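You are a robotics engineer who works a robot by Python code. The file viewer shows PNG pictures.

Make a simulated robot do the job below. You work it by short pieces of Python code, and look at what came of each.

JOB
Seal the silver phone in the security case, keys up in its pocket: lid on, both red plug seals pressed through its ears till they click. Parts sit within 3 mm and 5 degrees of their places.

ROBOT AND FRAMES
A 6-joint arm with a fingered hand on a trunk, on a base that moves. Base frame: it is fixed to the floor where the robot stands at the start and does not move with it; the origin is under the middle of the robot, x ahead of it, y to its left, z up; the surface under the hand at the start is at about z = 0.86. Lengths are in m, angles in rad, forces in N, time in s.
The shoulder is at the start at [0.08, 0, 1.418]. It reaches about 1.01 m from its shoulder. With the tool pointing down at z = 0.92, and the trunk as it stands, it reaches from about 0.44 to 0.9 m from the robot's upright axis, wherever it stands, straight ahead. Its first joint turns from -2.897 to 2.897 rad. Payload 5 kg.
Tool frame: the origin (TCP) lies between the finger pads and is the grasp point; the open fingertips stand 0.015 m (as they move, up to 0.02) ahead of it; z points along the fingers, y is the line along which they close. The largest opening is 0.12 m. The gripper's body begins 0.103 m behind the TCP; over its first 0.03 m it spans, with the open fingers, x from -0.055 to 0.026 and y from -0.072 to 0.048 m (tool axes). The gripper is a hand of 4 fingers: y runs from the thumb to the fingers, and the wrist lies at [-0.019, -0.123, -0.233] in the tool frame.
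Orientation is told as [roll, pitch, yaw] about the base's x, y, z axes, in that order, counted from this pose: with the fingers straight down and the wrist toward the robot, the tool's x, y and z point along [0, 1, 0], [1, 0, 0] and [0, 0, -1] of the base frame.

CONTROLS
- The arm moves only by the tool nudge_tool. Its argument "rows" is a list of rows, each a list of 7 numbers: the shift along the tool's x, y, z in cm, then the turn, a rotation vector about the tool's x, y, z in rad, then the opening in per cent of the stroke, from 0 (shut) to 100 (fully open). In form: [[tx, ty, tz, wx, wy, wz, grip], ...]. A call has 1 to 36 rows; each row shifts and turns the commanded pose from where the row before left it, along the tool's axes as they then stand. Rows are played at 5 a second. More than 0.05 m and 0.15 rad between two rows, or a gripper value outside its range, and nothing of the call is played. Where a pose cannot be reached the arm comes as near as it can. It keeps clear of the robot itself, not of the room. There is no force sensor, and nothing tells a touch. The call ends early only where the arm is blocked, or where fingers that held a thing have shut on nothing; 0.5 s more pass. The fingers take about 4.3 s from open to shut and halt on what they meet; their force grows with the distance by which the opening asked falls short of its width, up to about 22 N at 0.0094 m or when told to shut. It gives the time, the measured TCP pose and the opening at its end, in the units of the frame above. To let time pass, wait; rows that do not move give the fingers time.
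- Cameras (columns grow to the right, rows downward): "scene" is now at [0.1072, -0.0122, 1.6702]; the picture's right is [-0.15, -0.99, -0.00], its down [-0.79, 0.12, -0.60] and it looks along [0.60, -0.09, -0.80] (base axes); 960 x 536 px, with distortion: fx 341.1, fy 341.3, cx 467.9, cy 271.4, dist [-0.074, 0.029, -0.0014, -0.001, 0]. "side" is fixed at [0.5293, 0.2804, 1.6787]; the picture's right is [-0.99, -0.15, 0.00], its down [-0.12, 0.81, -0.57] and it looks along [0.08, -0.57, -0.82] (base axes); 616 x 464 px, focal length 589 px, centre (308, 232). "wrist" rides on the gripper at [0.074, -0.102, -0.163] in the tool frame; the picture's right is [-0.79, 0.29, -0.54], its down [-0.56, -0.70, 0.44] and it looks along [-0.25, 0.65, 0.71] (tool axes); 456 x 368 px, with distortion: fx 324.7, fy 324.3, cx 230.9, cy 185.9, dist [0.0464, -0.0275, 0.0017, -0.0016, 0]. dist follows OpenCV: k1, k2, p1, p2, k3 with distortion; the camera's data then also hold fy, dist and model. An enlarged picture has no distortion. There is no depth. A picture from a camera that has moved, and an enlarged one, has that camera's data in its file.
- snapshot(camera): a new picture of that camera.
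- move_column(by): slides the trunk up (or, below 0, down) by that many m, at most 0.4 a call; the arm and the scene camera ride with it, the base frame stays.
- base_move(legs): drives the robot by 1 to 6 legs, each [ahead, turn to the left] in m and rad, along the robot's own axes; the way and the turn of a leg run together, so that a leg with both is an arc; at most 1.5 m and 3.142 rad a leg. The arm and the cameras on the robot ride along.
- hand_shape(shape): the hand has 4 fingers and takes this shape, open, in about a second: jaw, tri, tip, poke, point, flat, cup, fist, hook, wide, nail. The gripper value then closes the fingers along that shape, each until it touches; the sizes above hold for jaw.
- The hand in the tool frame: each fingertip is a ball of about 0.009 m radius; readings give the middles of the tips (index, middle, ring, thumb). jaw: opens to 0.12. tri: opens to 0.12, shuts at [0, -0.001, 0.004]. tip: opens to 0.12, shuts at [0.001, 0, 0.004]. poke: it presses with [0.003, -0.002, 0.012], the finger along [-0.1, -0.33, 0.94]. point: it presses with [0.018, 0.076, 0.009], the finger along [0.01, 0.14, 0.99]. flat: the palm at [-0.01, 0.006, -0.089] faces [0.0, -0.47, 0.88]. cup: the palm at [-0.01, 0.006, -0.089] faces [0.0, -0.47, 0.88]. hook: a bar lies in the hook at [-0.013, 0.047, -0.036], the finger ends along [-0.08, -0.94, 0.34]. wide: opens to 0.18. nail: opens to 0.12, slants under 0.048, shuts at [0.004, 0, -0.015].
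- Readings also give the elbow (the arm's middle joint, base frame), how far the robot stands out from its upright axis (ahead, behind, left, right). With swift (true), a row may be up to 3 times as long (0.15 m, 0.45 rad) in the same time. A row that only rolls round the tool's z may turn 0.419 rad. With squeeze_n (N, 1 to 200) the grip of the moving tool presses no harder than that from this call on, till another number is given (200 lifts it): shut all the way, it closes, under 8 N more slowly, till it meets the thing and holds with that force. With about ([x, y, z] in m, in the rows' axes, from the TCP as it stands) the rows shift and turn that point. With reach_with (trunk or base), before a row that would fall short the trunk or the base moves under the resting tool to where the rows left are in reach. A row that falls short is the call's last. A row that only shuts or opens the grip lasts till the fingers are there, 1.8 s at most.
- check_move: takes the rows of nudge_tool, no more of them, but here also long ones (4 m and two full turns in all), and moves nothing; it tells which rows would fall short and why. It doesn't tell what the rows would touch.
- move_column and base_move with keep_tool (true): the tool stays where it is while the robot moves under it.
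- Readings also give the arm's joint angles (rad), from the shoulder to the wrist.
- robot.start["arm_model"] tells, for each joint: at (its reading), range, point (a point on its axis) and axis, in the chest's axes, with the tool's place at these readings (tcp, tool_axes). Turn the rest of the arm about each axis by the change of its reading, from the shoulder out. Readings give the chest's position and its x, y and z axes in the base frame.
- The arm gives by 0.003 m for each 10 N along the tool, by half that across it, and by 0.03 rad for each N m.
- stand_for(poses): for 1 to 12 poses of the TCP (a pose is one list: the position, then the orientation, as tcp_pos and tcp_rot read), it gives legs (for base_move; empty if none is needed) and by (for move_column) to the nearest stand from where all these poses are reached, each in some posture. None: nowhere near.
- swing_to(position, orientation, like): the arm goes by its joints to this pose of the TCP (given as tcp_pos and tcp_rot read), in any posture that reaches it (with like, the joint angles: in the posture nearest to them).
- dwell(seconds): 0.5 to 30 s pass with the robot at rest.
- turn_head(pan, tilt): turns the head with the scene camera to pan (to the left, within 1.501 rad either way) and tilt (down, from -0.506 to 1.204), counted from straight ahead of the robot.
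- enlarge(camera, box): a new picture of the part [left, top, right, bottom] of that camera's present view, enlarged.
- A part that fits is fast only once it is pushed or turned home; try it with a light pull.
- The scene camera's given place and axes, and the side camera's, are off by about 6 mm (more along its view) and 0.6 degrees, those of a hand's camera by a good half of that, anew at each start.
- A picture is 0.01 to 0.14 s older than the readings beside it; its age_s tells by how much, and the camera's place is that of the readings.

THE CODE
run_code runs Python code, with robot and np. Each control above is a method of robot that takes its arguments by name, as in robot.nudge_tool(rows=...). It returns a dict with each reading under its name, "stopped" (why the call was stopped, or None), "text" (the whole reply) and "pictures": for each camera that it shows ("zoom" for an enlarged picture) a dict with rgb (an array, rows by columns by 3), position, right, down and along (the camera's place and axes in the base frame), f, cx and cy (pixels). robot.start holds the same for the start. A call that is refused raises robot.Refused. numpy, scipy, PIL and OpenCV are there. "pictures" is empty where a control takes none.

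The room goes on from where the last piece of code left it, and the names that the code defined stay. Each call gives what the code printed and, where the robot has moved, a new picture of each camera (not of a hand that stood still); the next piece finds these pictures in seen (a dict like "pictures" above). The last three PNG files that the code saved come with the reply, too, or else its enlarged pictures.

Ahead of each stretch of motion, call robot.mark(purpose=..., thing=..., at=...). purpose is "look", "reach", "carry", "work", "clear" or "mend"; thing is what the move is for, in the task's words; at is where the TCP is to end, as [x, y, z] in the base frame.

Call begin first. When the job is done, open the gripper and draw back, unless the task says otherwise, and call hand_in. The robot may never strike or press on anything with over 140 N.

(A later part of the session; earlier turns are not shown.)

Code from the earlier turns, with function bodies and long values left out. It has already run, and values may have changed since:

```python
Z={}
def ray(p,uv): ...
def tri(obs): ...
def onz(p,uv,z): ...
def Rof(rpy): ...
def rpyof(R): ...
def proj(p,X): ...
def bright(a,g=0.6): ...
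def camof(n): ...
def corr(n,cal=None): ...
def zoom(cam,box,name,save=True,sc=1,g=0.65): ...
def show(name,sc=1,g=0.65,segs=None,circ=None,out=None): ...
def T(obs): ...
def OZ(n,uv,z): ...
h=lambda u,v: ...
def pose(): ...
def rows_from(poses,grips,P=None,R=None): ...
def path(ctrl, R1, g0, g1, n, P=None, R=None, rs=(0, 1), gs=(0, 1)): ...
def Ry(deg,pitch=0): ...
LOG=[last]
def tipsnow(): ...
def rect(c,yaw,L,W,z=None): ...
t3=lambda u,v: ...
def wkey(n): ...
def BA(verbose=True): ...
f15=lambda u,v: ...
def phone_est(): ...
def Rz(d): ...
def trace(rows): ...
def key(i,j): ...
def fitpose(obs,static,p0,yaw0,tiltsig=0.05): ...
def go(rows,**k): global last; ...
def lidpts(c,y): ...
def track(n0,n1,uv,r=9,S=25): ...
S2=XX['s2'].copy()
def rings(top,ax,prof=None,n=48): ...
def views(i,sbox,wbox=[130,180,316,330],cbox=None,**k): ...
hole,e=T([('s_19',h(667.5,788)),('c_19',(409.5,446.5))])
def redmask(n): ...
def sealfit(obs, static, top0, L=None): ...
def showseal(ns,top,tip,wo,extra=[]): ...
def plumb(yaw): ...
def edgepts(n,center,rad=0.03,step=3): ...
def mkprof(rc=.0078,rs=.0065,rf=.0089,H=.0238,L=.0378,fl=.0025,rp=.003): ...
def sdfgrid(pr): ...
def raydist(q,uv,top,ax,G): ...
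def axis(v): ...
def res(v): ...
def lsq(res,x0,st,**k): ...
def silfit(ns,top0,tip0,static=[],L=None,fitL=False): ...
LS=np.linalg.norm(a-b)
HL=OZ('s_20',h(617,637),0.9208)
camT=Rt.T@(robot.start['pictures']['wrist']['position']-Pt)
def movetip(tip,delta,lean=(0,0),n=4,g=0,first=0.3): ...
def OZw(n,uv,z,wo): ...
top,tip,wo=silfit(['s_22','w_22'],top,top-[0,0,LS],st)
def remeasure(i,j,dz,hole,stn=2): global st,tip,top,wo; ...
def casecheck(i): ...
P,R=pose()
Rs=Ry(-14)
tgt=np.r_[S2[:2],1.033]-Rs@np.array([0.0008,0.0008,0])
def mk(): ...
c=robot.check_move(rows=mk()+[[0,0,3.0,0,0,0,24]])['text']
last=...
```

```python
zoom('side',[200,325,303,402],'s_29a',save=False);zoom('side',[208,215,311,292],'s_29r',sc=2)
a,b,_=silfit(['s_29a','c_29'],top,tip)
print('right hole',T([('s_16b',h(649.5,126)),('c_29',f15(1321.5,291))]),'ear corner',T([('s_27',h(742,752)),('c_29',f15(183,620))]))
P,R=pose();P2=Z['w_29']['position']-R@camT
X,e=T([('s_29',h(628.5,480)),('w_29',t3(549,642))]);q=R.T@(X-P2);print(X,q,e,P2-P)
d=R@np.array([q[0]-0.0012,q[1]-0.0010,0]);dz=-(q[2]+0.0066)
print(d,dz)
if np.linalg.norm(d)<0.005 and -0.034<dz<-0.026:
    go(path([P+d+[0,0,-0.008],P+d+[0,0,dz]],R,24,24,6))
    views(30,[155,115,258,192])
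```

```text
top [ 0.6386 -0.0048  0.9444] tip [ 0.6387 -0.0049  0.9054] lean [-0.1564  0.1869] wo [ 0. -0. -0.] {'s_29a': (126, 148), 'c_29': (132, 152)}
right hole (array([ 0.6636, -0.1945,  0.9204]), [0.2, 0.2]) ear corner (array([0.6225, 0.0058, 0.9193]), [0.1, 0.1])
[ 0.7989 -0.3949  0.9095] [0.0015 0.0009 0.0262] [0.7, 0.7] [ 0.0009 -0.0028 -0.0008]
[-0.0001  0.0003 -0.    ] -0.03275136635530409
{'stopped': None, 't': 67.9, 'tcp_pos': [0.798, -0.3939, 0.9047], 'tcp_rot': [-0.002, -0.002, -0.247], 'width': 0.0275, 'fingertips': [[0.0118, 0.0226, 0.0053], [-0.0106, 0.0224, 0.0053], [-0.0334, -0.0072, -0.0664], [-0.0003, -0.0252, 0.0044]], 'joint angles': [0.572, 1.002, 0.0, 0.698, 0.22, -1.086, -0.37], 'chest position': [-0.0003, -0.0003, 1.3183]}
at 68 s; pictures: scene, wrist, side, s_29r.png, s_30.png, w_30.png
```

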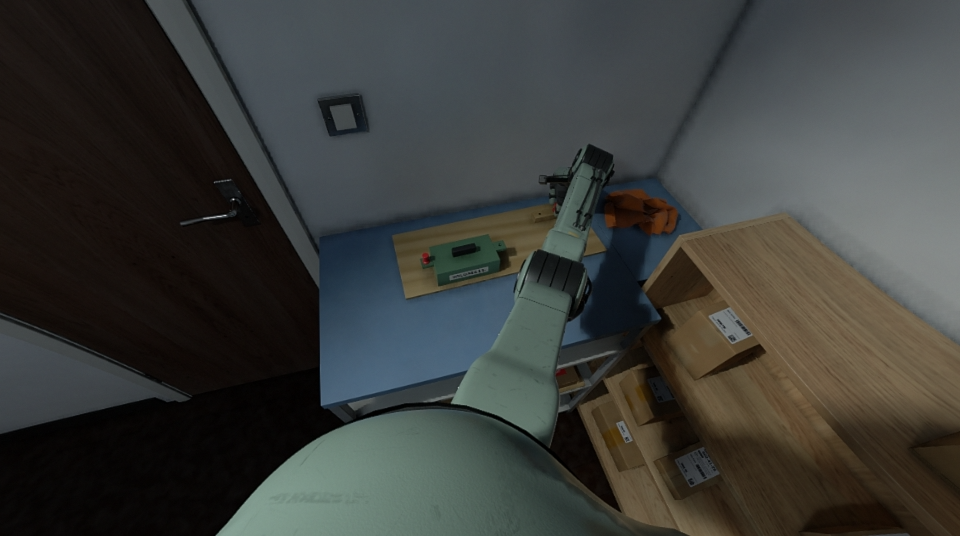

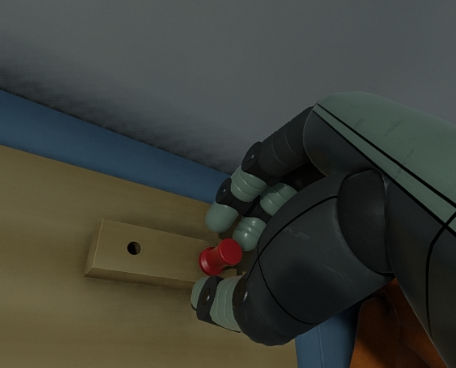

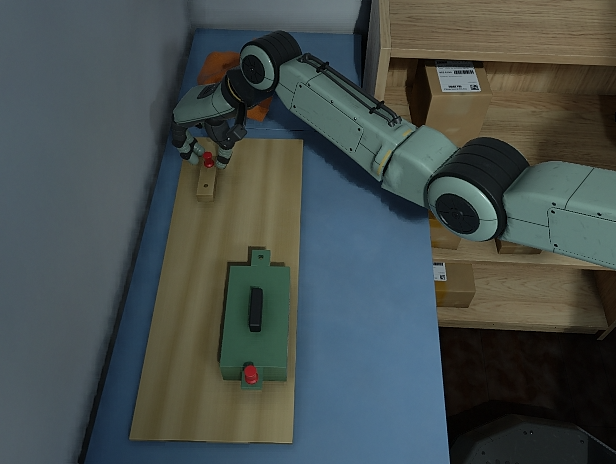

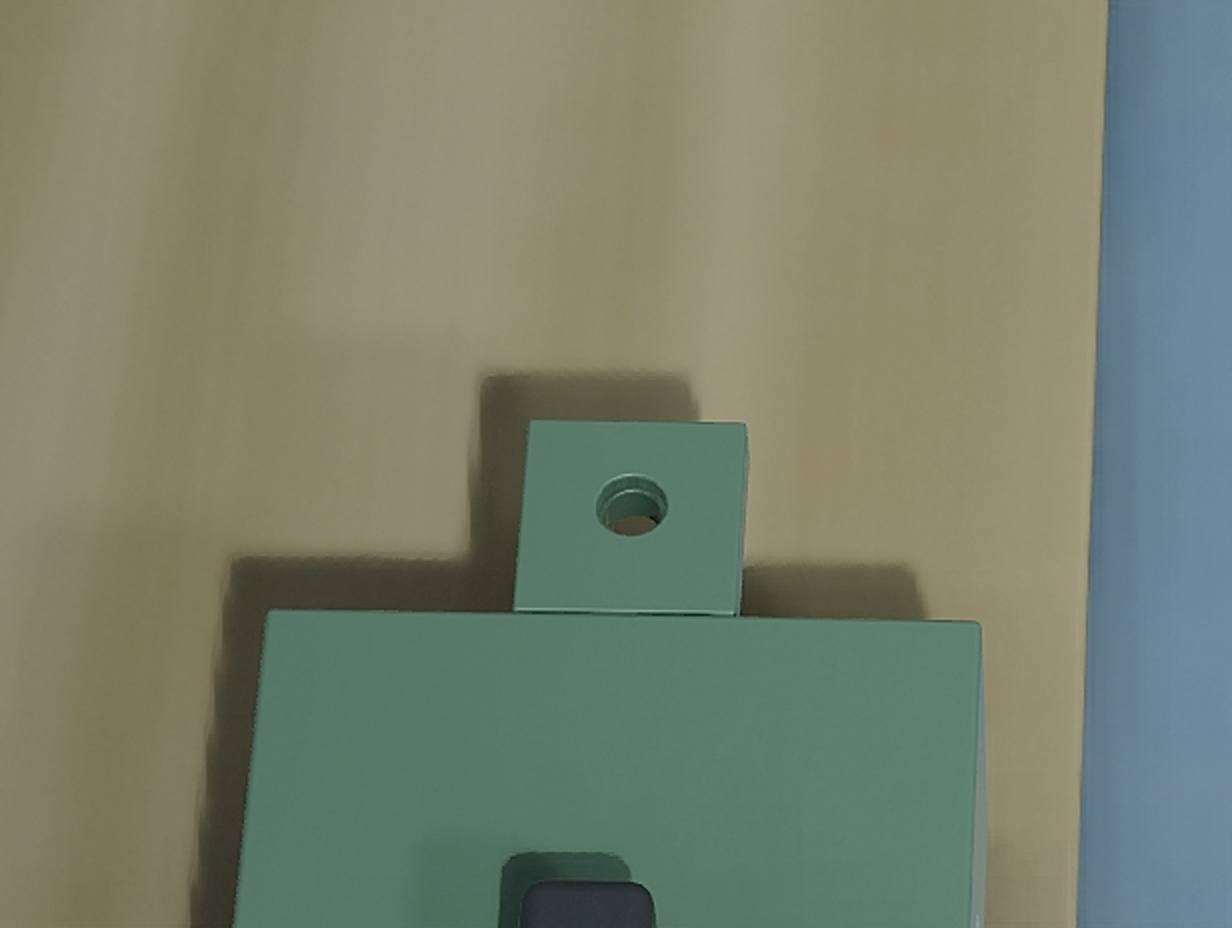

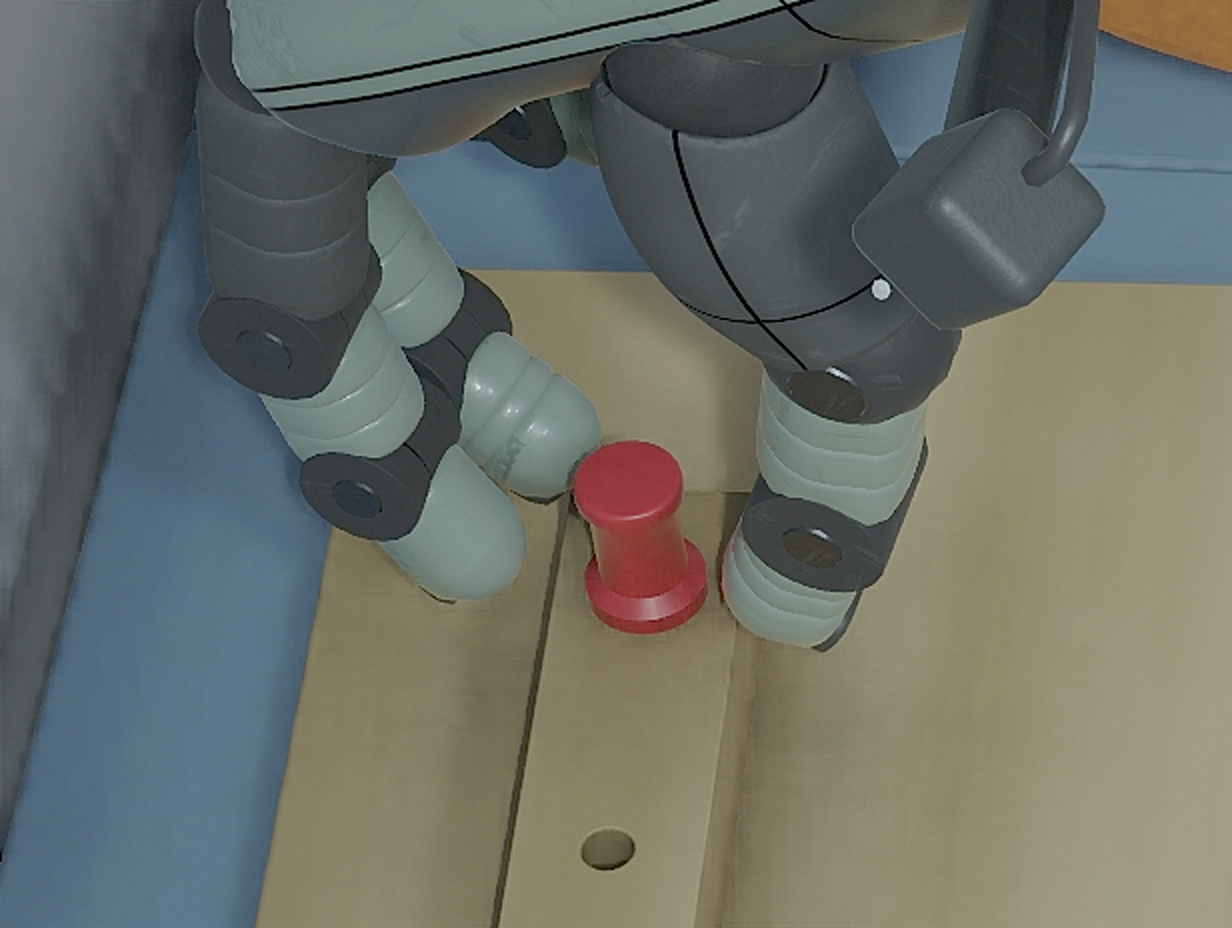

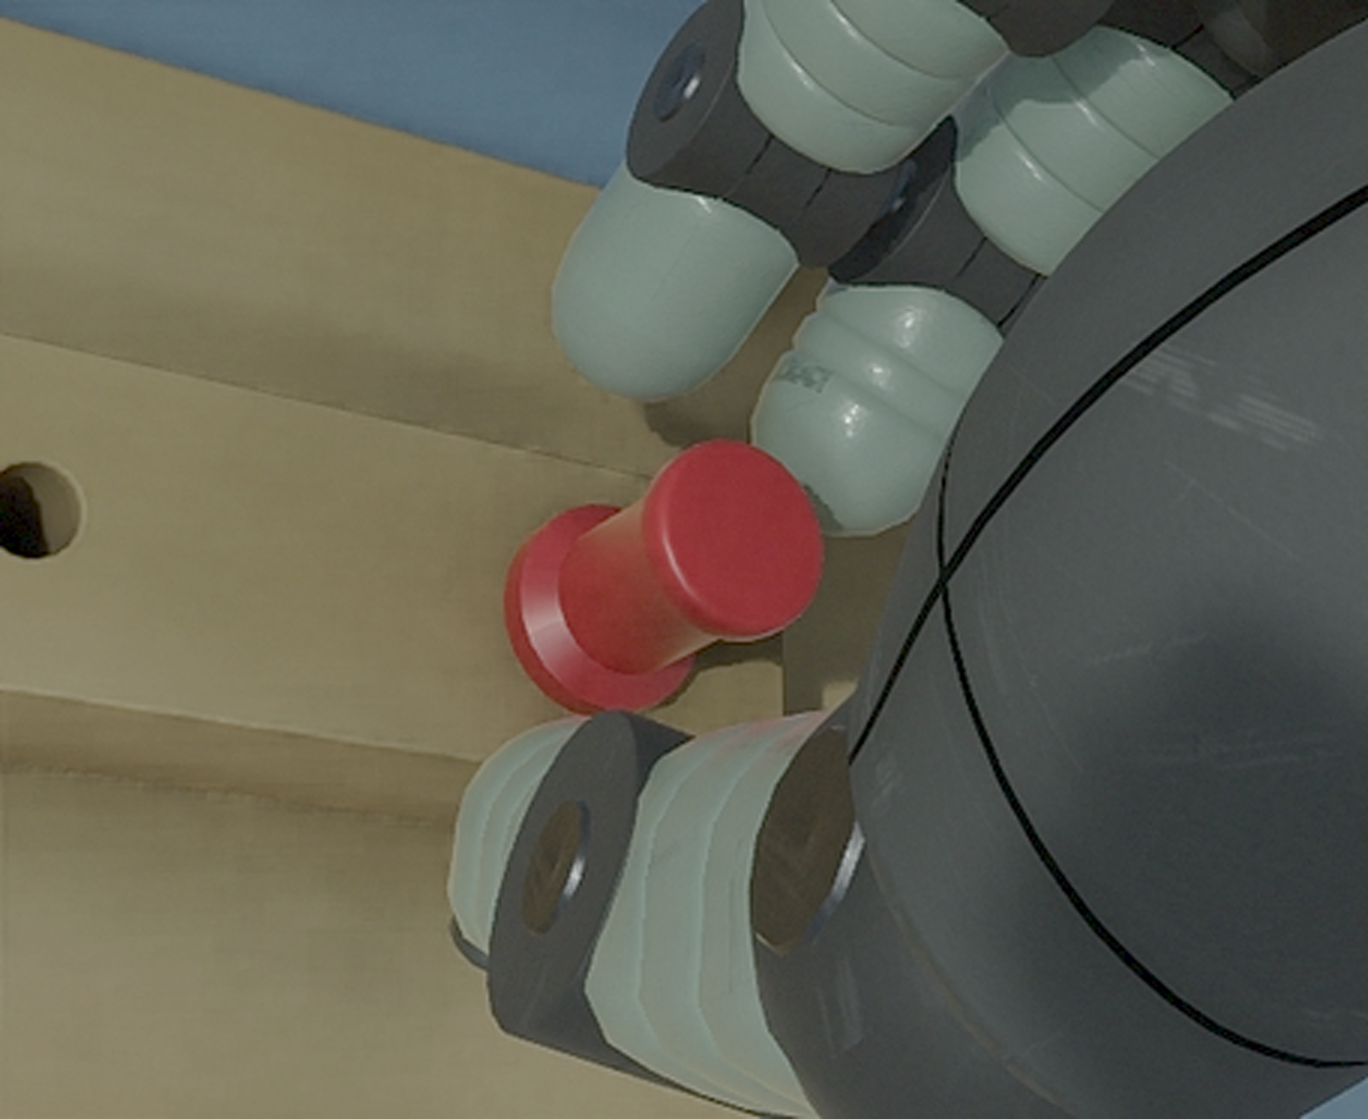

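```python
go([[0,0,0,0,0,0,0]],squeeze_n=12)
views(31,[155,115,258,192])
```

```text
{'stopped': None, 't': 69.6, 'tcp_pos': [0.7981, -0.3939, 0.9048], 'tcp_rot': [-0.004, -0.002, -0.245], 'width': 0.0038, 'fingertips': [[0.0123, 0.0101, 0.005], [-0.012, 0.0088, 0.0032], [-0.0324, -0.0079, -0.0728], [-0.0005, -0.0112, 0.0024]], 'joint angles': [0.572, 1.0, 0.0, 0.7, 0.218, -1.086, -0.368], 'chest position': [-0.0003, -0.0002, 1.3183]}
at 70 s; pictures: scene, wrist, side, s_31.png, w_31.png
```

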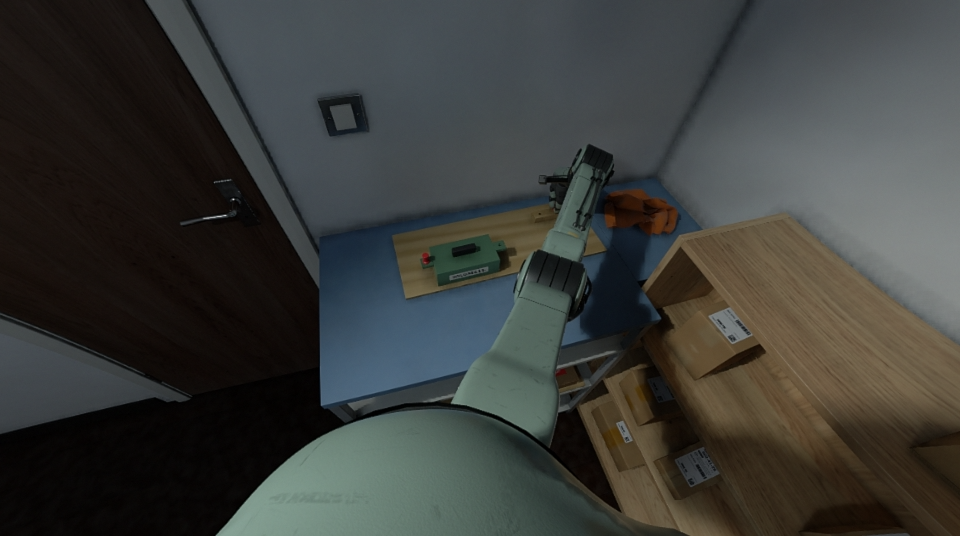

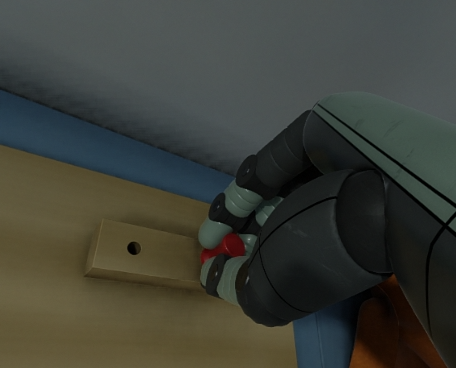

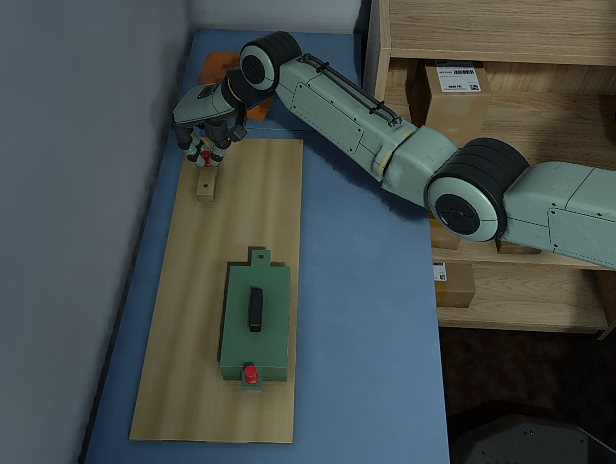

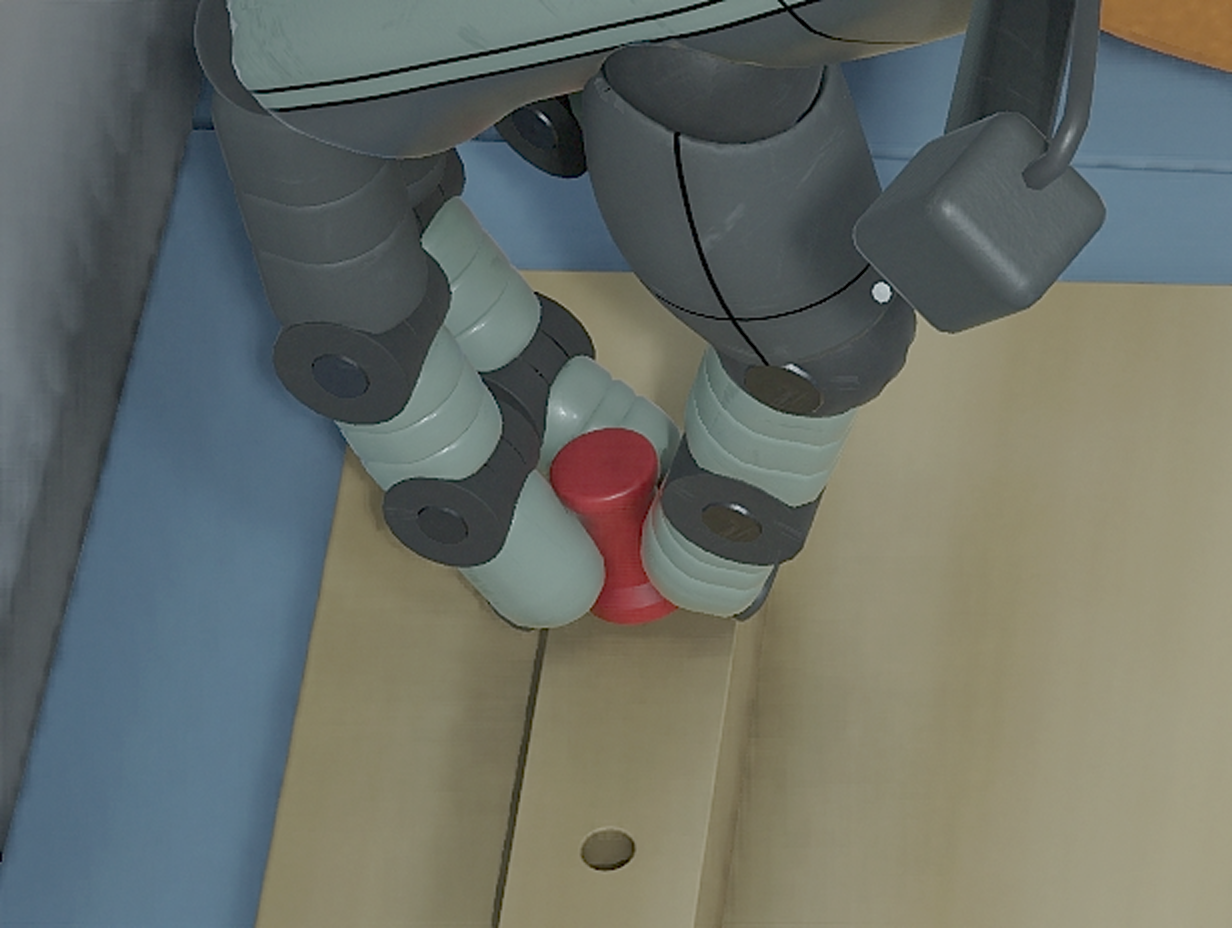

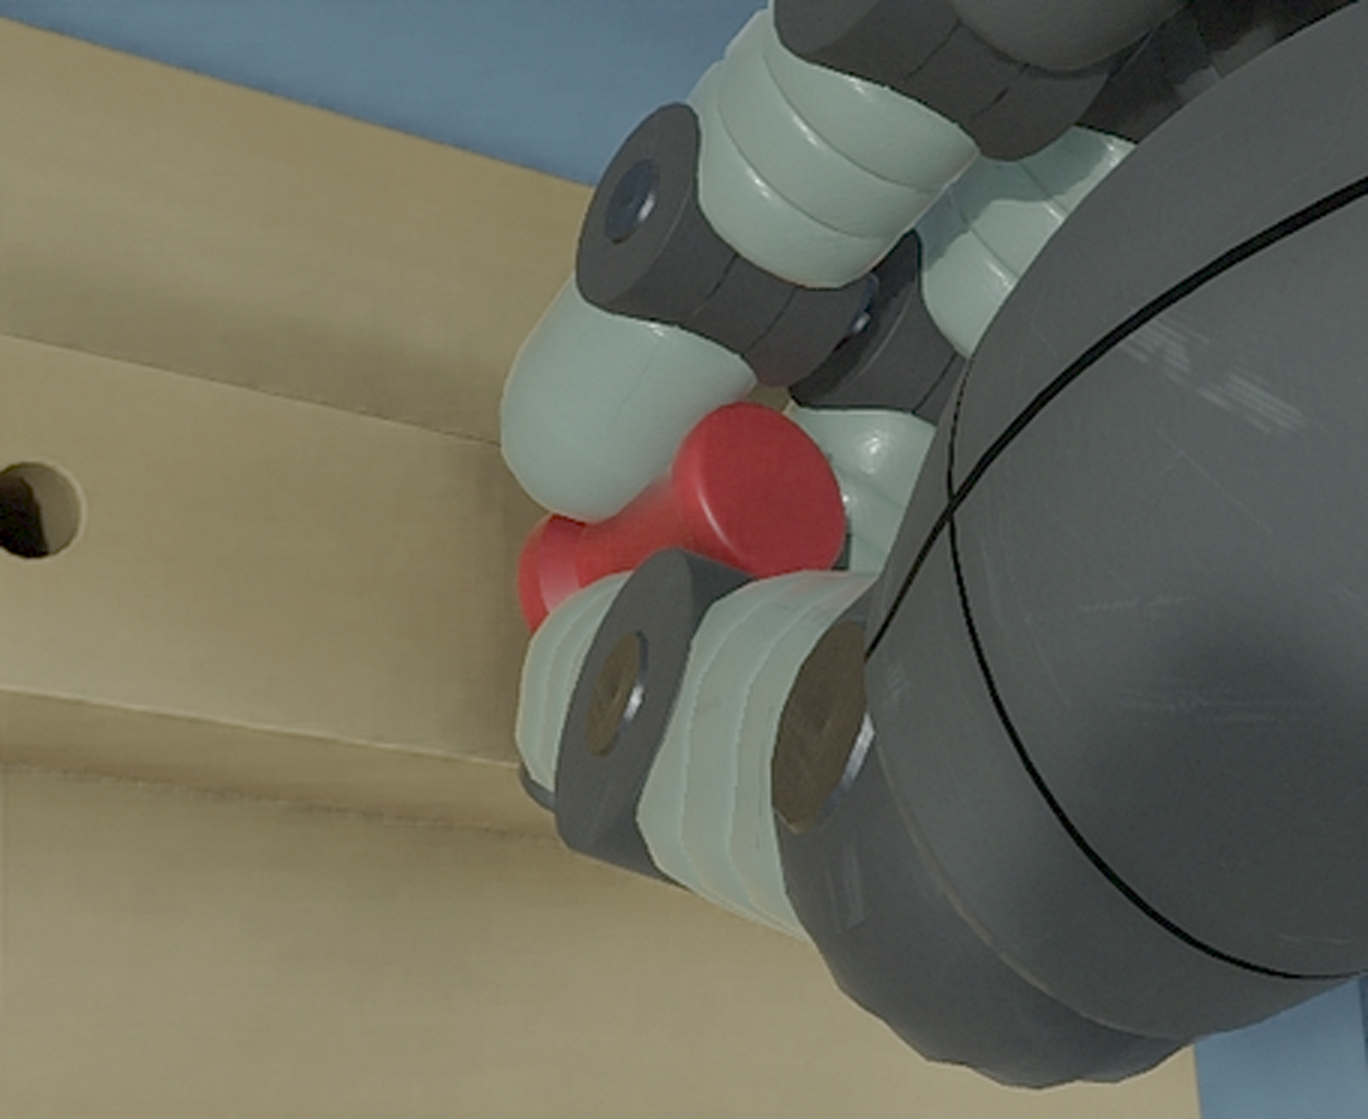

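```python
P,R=pose()
st=[('w_31',t3(35,510),hole)]
top,tip,wo=silfit(['s_31','w_31'],OZ('s_31',h(604.5,466),0.9135),S2-[0,0,.0385],st)
robot.mark(purpose='carry',thing='second red plug seal',at=[0.662,-0.194,0.945])
go(path([P+[0,0,0.05]],R,0,0,7))
views(32,[155,105,258,182])
zoom('scene',[510,170,590,215],'c_32',sc=1.5)
```

```text
top [ 0.8016 -0.3937  0.9134] tip [ 0.7953 -0.3912  0.875 ] lean [ 9.3517 -3.8035] wo [-0.6546  0.5173 -1.1122] {'s_31': (60, 132), 'w_31': (73, 141)}
{'stopped': None, 't': 71.5, 'tcp_pos': [0.7962, -0.3925, 0.9526], 'tcp_rot': [-0.002, -0.002, -0.245], 'width': 0.0035, 'fingertips': [[0.0116, 0.0104, 0.0056], [-0.012, 0.0079, 0.005], [-0.0325, -0.0051, -0.0784], [-0.0005, -0.0112, 0.0024]], 'joint angles': [0.572, 1.011, 0.0, 0.82, 0.206, -1.215, -0.339], 'chest position': [-0.0002, -0.0003, 1.3183]}
at 72 s; pictures: scene, wrist, side, s_32.png, w_32.png, c_32.png
```

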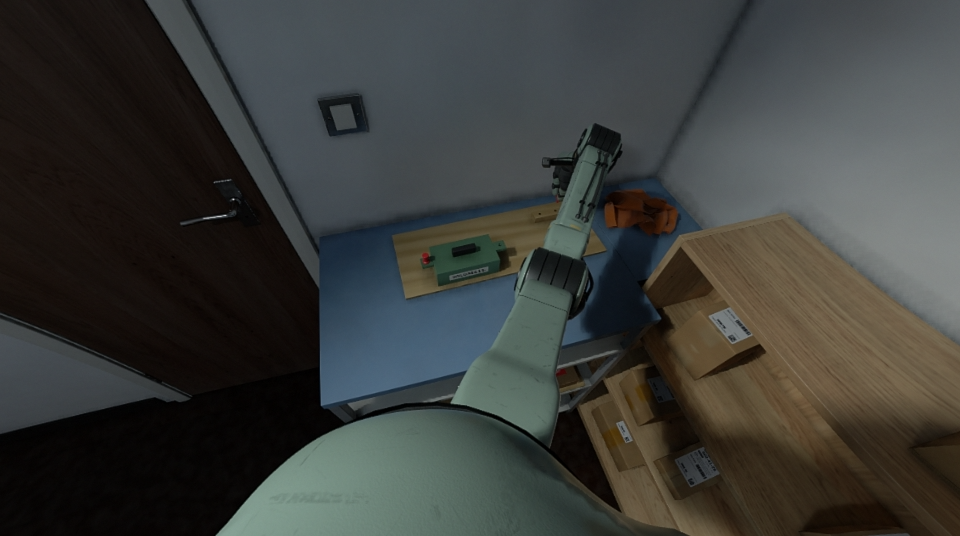

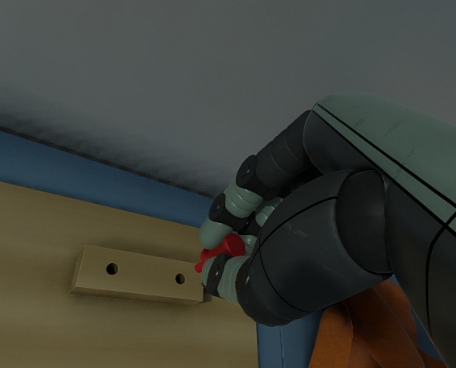

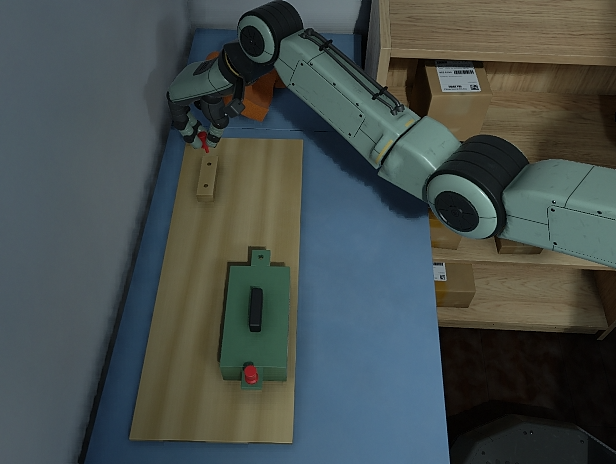

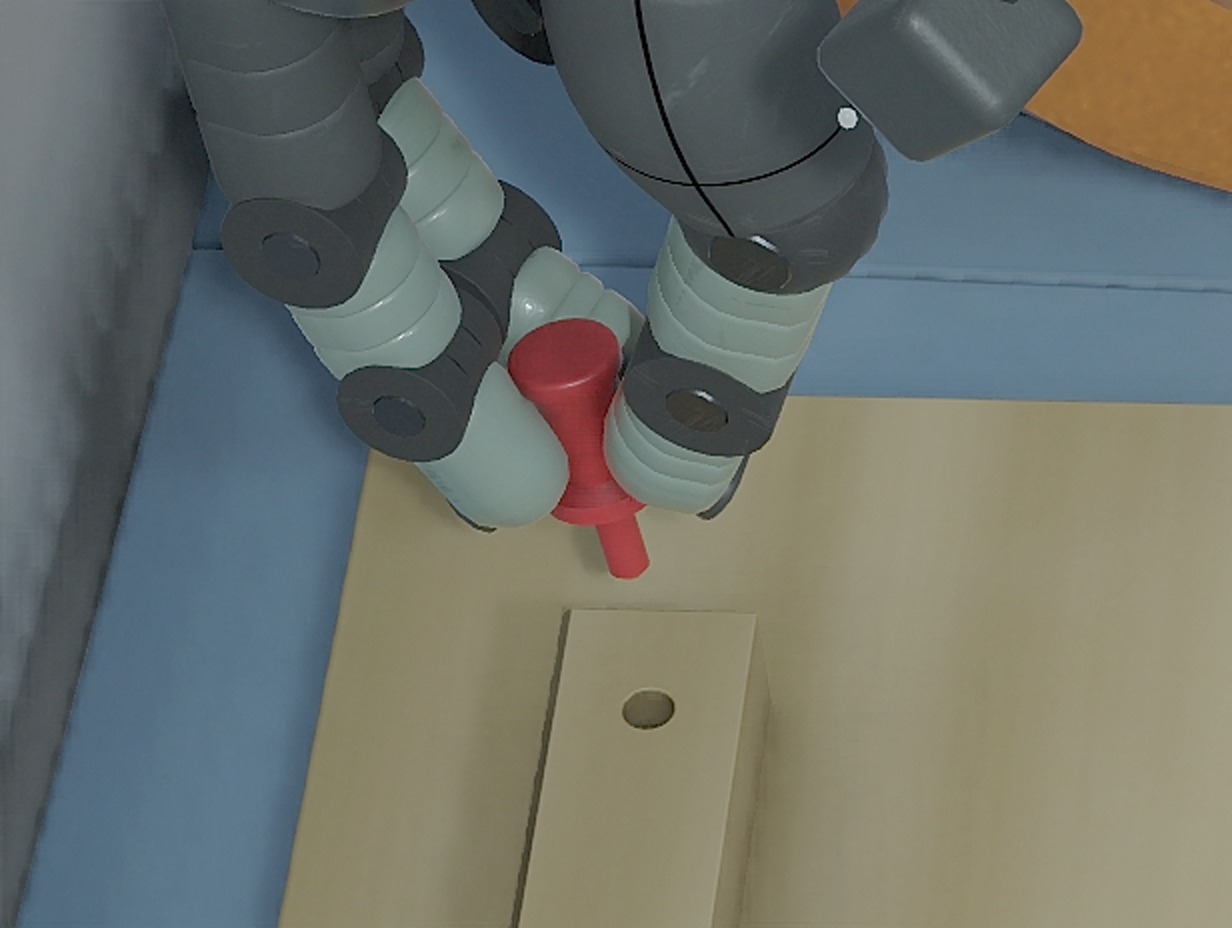

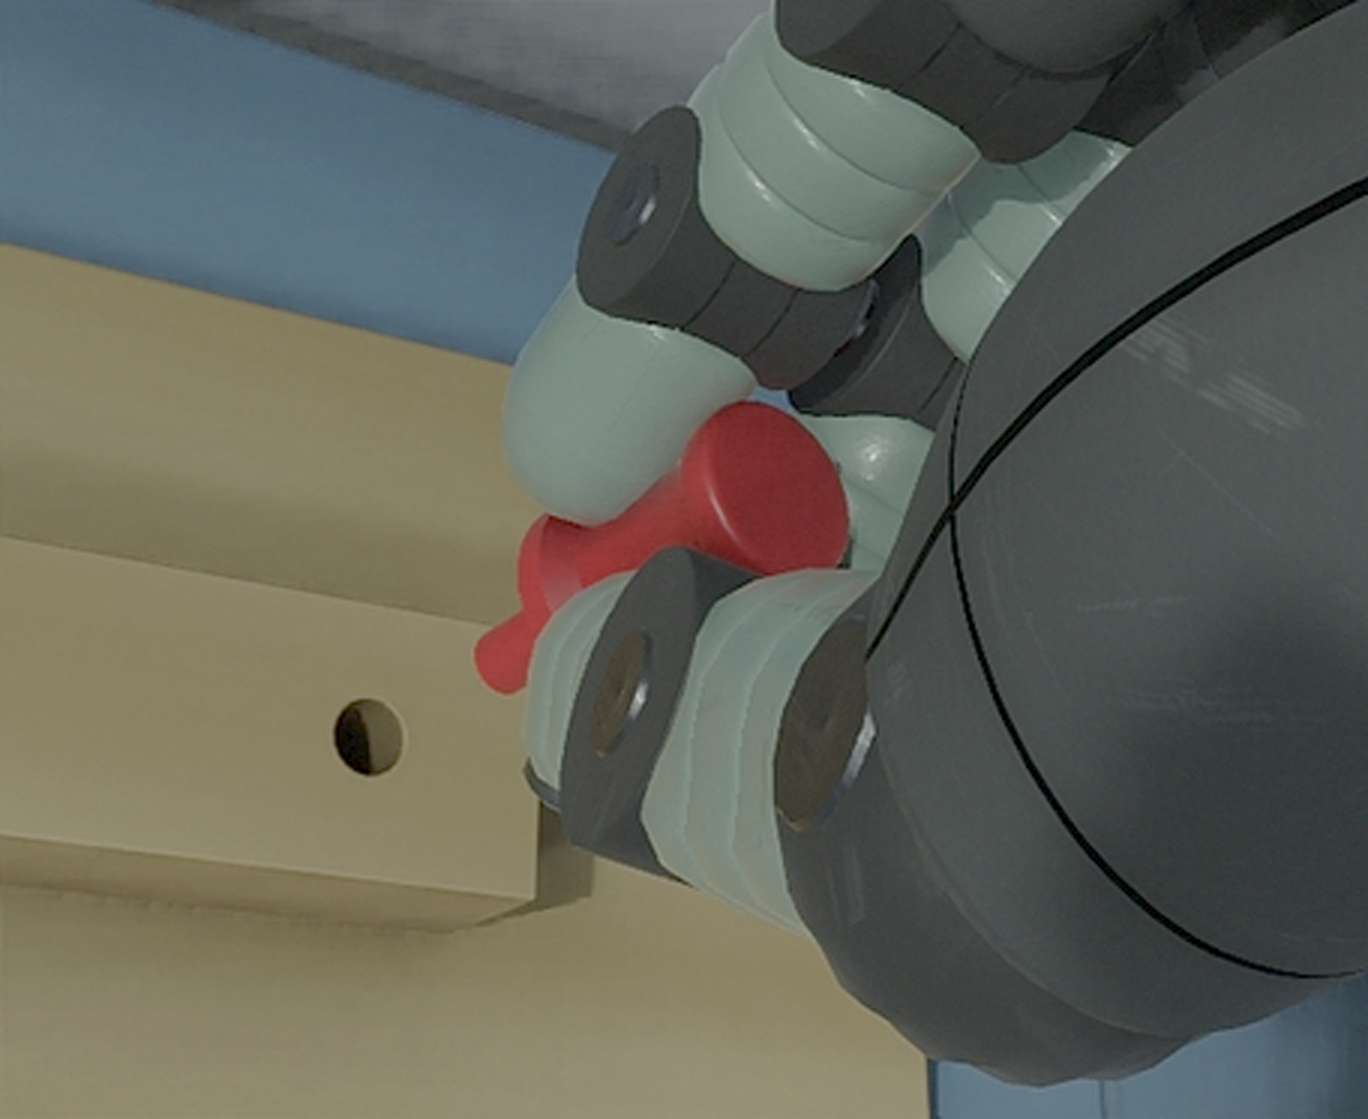

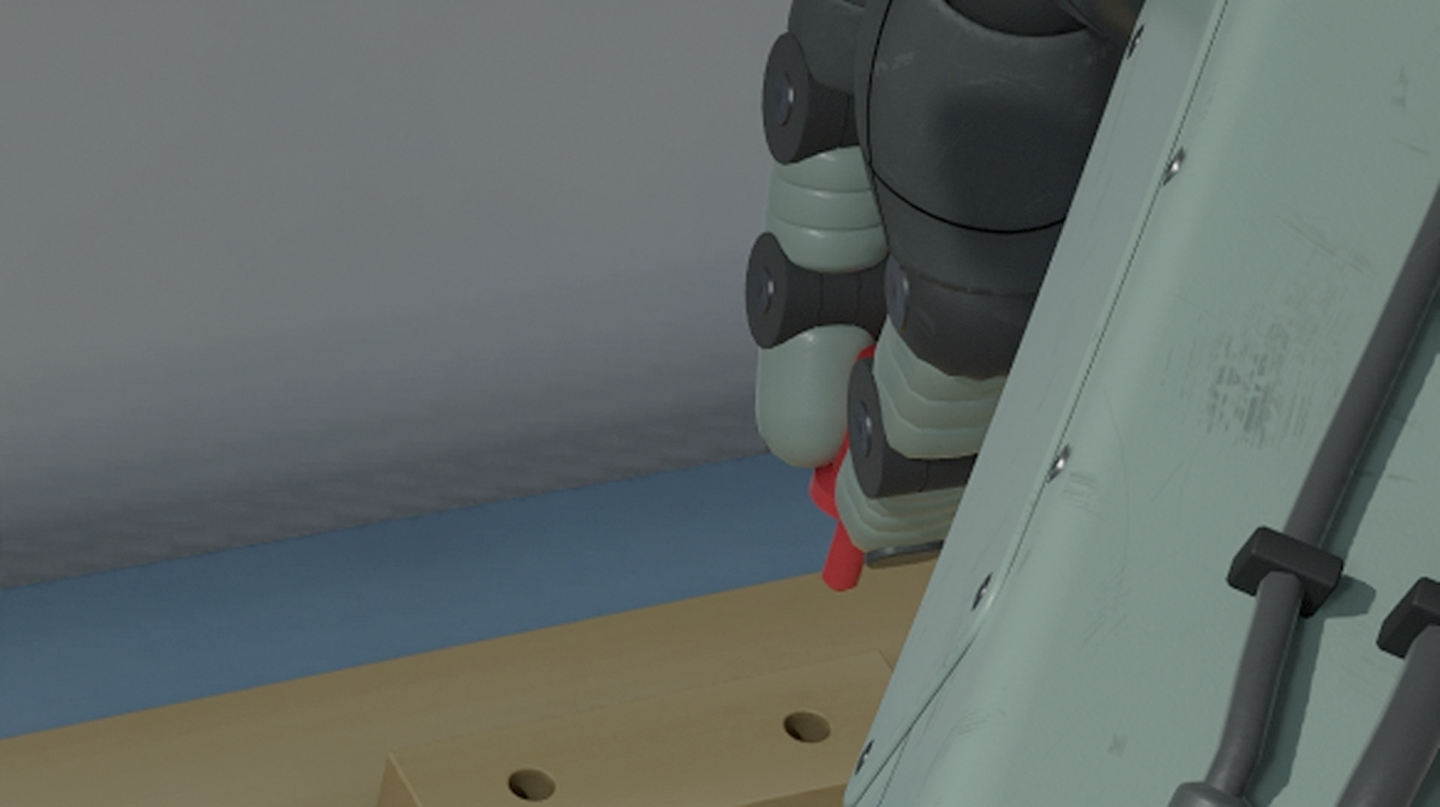

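```python
P,R=pose();P2=Z['w_32']['position']-R@camT
hole2,e=T([('s_32',h(648.5,708.5)),('c_32',f15(807,727))]);print(hole2,e,P2-P)
st=[('w_32',t3(370,736),hole2)]
top,tip,wo=sealfit([('s_32',h(564,353),'top'),('w_32',t3(775,490),'top'),('s_32',h(628,565),'tip'),('w_32',t3(501,662),'tip'),('c_32',f15(840,579),'tip')],st,P,L=LS)
top,tip,wo=silfit(['s_32','w_32','c_32'],top,tip,st)
tipT=R.T@(tip-P);topT=R.T@(top-P);print(topT,tipT)
HR=OZ('s_29r',h(632.5,504.5),0.9205);print(HR,'case hole',OZ('s_29r',h(634,514.5),0.918))
R1=plumb(7);tgt=HR+[0,0,0.013]-R1@tipT;print(rpyof(R1),tgt)
rows=path([P+[-0.01,0.015,0.035],tgt+[0.02,-0.03,0.05],tgt+[0,0,0.04],tgt],R1,0,0,15,rs=(0.05,0.85))
c=robot.check_move(rows=rows)['text'];print(c)
print(robot.check_move(rows=rows+[[0,0,3.2,0,0,0,0]])['text'])
if c.startswith('every'):
    go(rows);print(last['elbow'])
    views(33,[208,200,311,277])
    zoom('scene',[460,215,540,260],'c_33',sc=1.5)
```

```text
[ 0.7973 -0.3922  0.888 ] [0.3, 0.3] [-0.0003 -0.0004 -0.0026]
top [ 0.8    -0.3929  0.9609] tip [ 0.795  -0.3894  0.9224] len 0.039032588390324495 lean deg [ 7.3177 -5.2569] res [ 0.1 -0.  -0.8 -0.3 -0.3  0.   0.6  1.1  0.9 -0.5  0.7  1.3  0.4 -0.3  0.4 -0.8 -1.   0.6  0.1]
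top [ 0.8007 -0.3938  0.9605] tip [ 0.7949 -0.3893  0.9222] lean [ 8.6443 -6.7486] wo [ 0.0771 -0.2764 -1.8795] {'s_32': (81, 161), 'w_32': (88, 167), 'c_32': (79, 136)}
[-0.0002  0.0047 -0.0079] [ 0.0029 -0.0021  0.0304]
[ 0.6635 -0.1944  0.9205] case hole [ 0.6634 -0.1945  0.918 ]
[-0.0795 -0.1747  0.1291] [ 0.6603 -0.1953  0.9639]
every row is in reach
fingertips at the last pose, as now bent (base frame): [[0.67, -0.184, 0.96], [0.671, -0.207, 0.962], [0.646, -0.224, 1.042], [0.651, -0.197, 0.959]]
every row is in reach
fingertips at the last pose, as now bent (base frame): [[0.676, -0.186, 0.928], [0.677, -0.209, 0.931], [0.651, -0.226, 1.011], [0.656, -0.199, 0.927]]
{'stopped': None, 't': 75.0, 'tcp_pos': [0.6619, -0.1964, 0.9645], 'tcp_rot': [-0.081, -0.175, 0.134], 'width': 0.0036, 'fingertips': [[0.0116, 0.0104, 0.0056], [-0.012, 0.0079, 0.005], [-0.0325, -0.0051, -0.0784], [-0.0005, -0.0112, 0.0024]], 'joint angles': [0.478, 0.428, 0.0, 1.916, 0.375, -1.592, -0.473], 'chest position': [-0.0004, -0.0002, 1.3183]}
[0.2623, -0.0921, 0.9629]
at 75 s; pictures: scene, wrist, side, s_33.png, w_33.png, c_33.png
```

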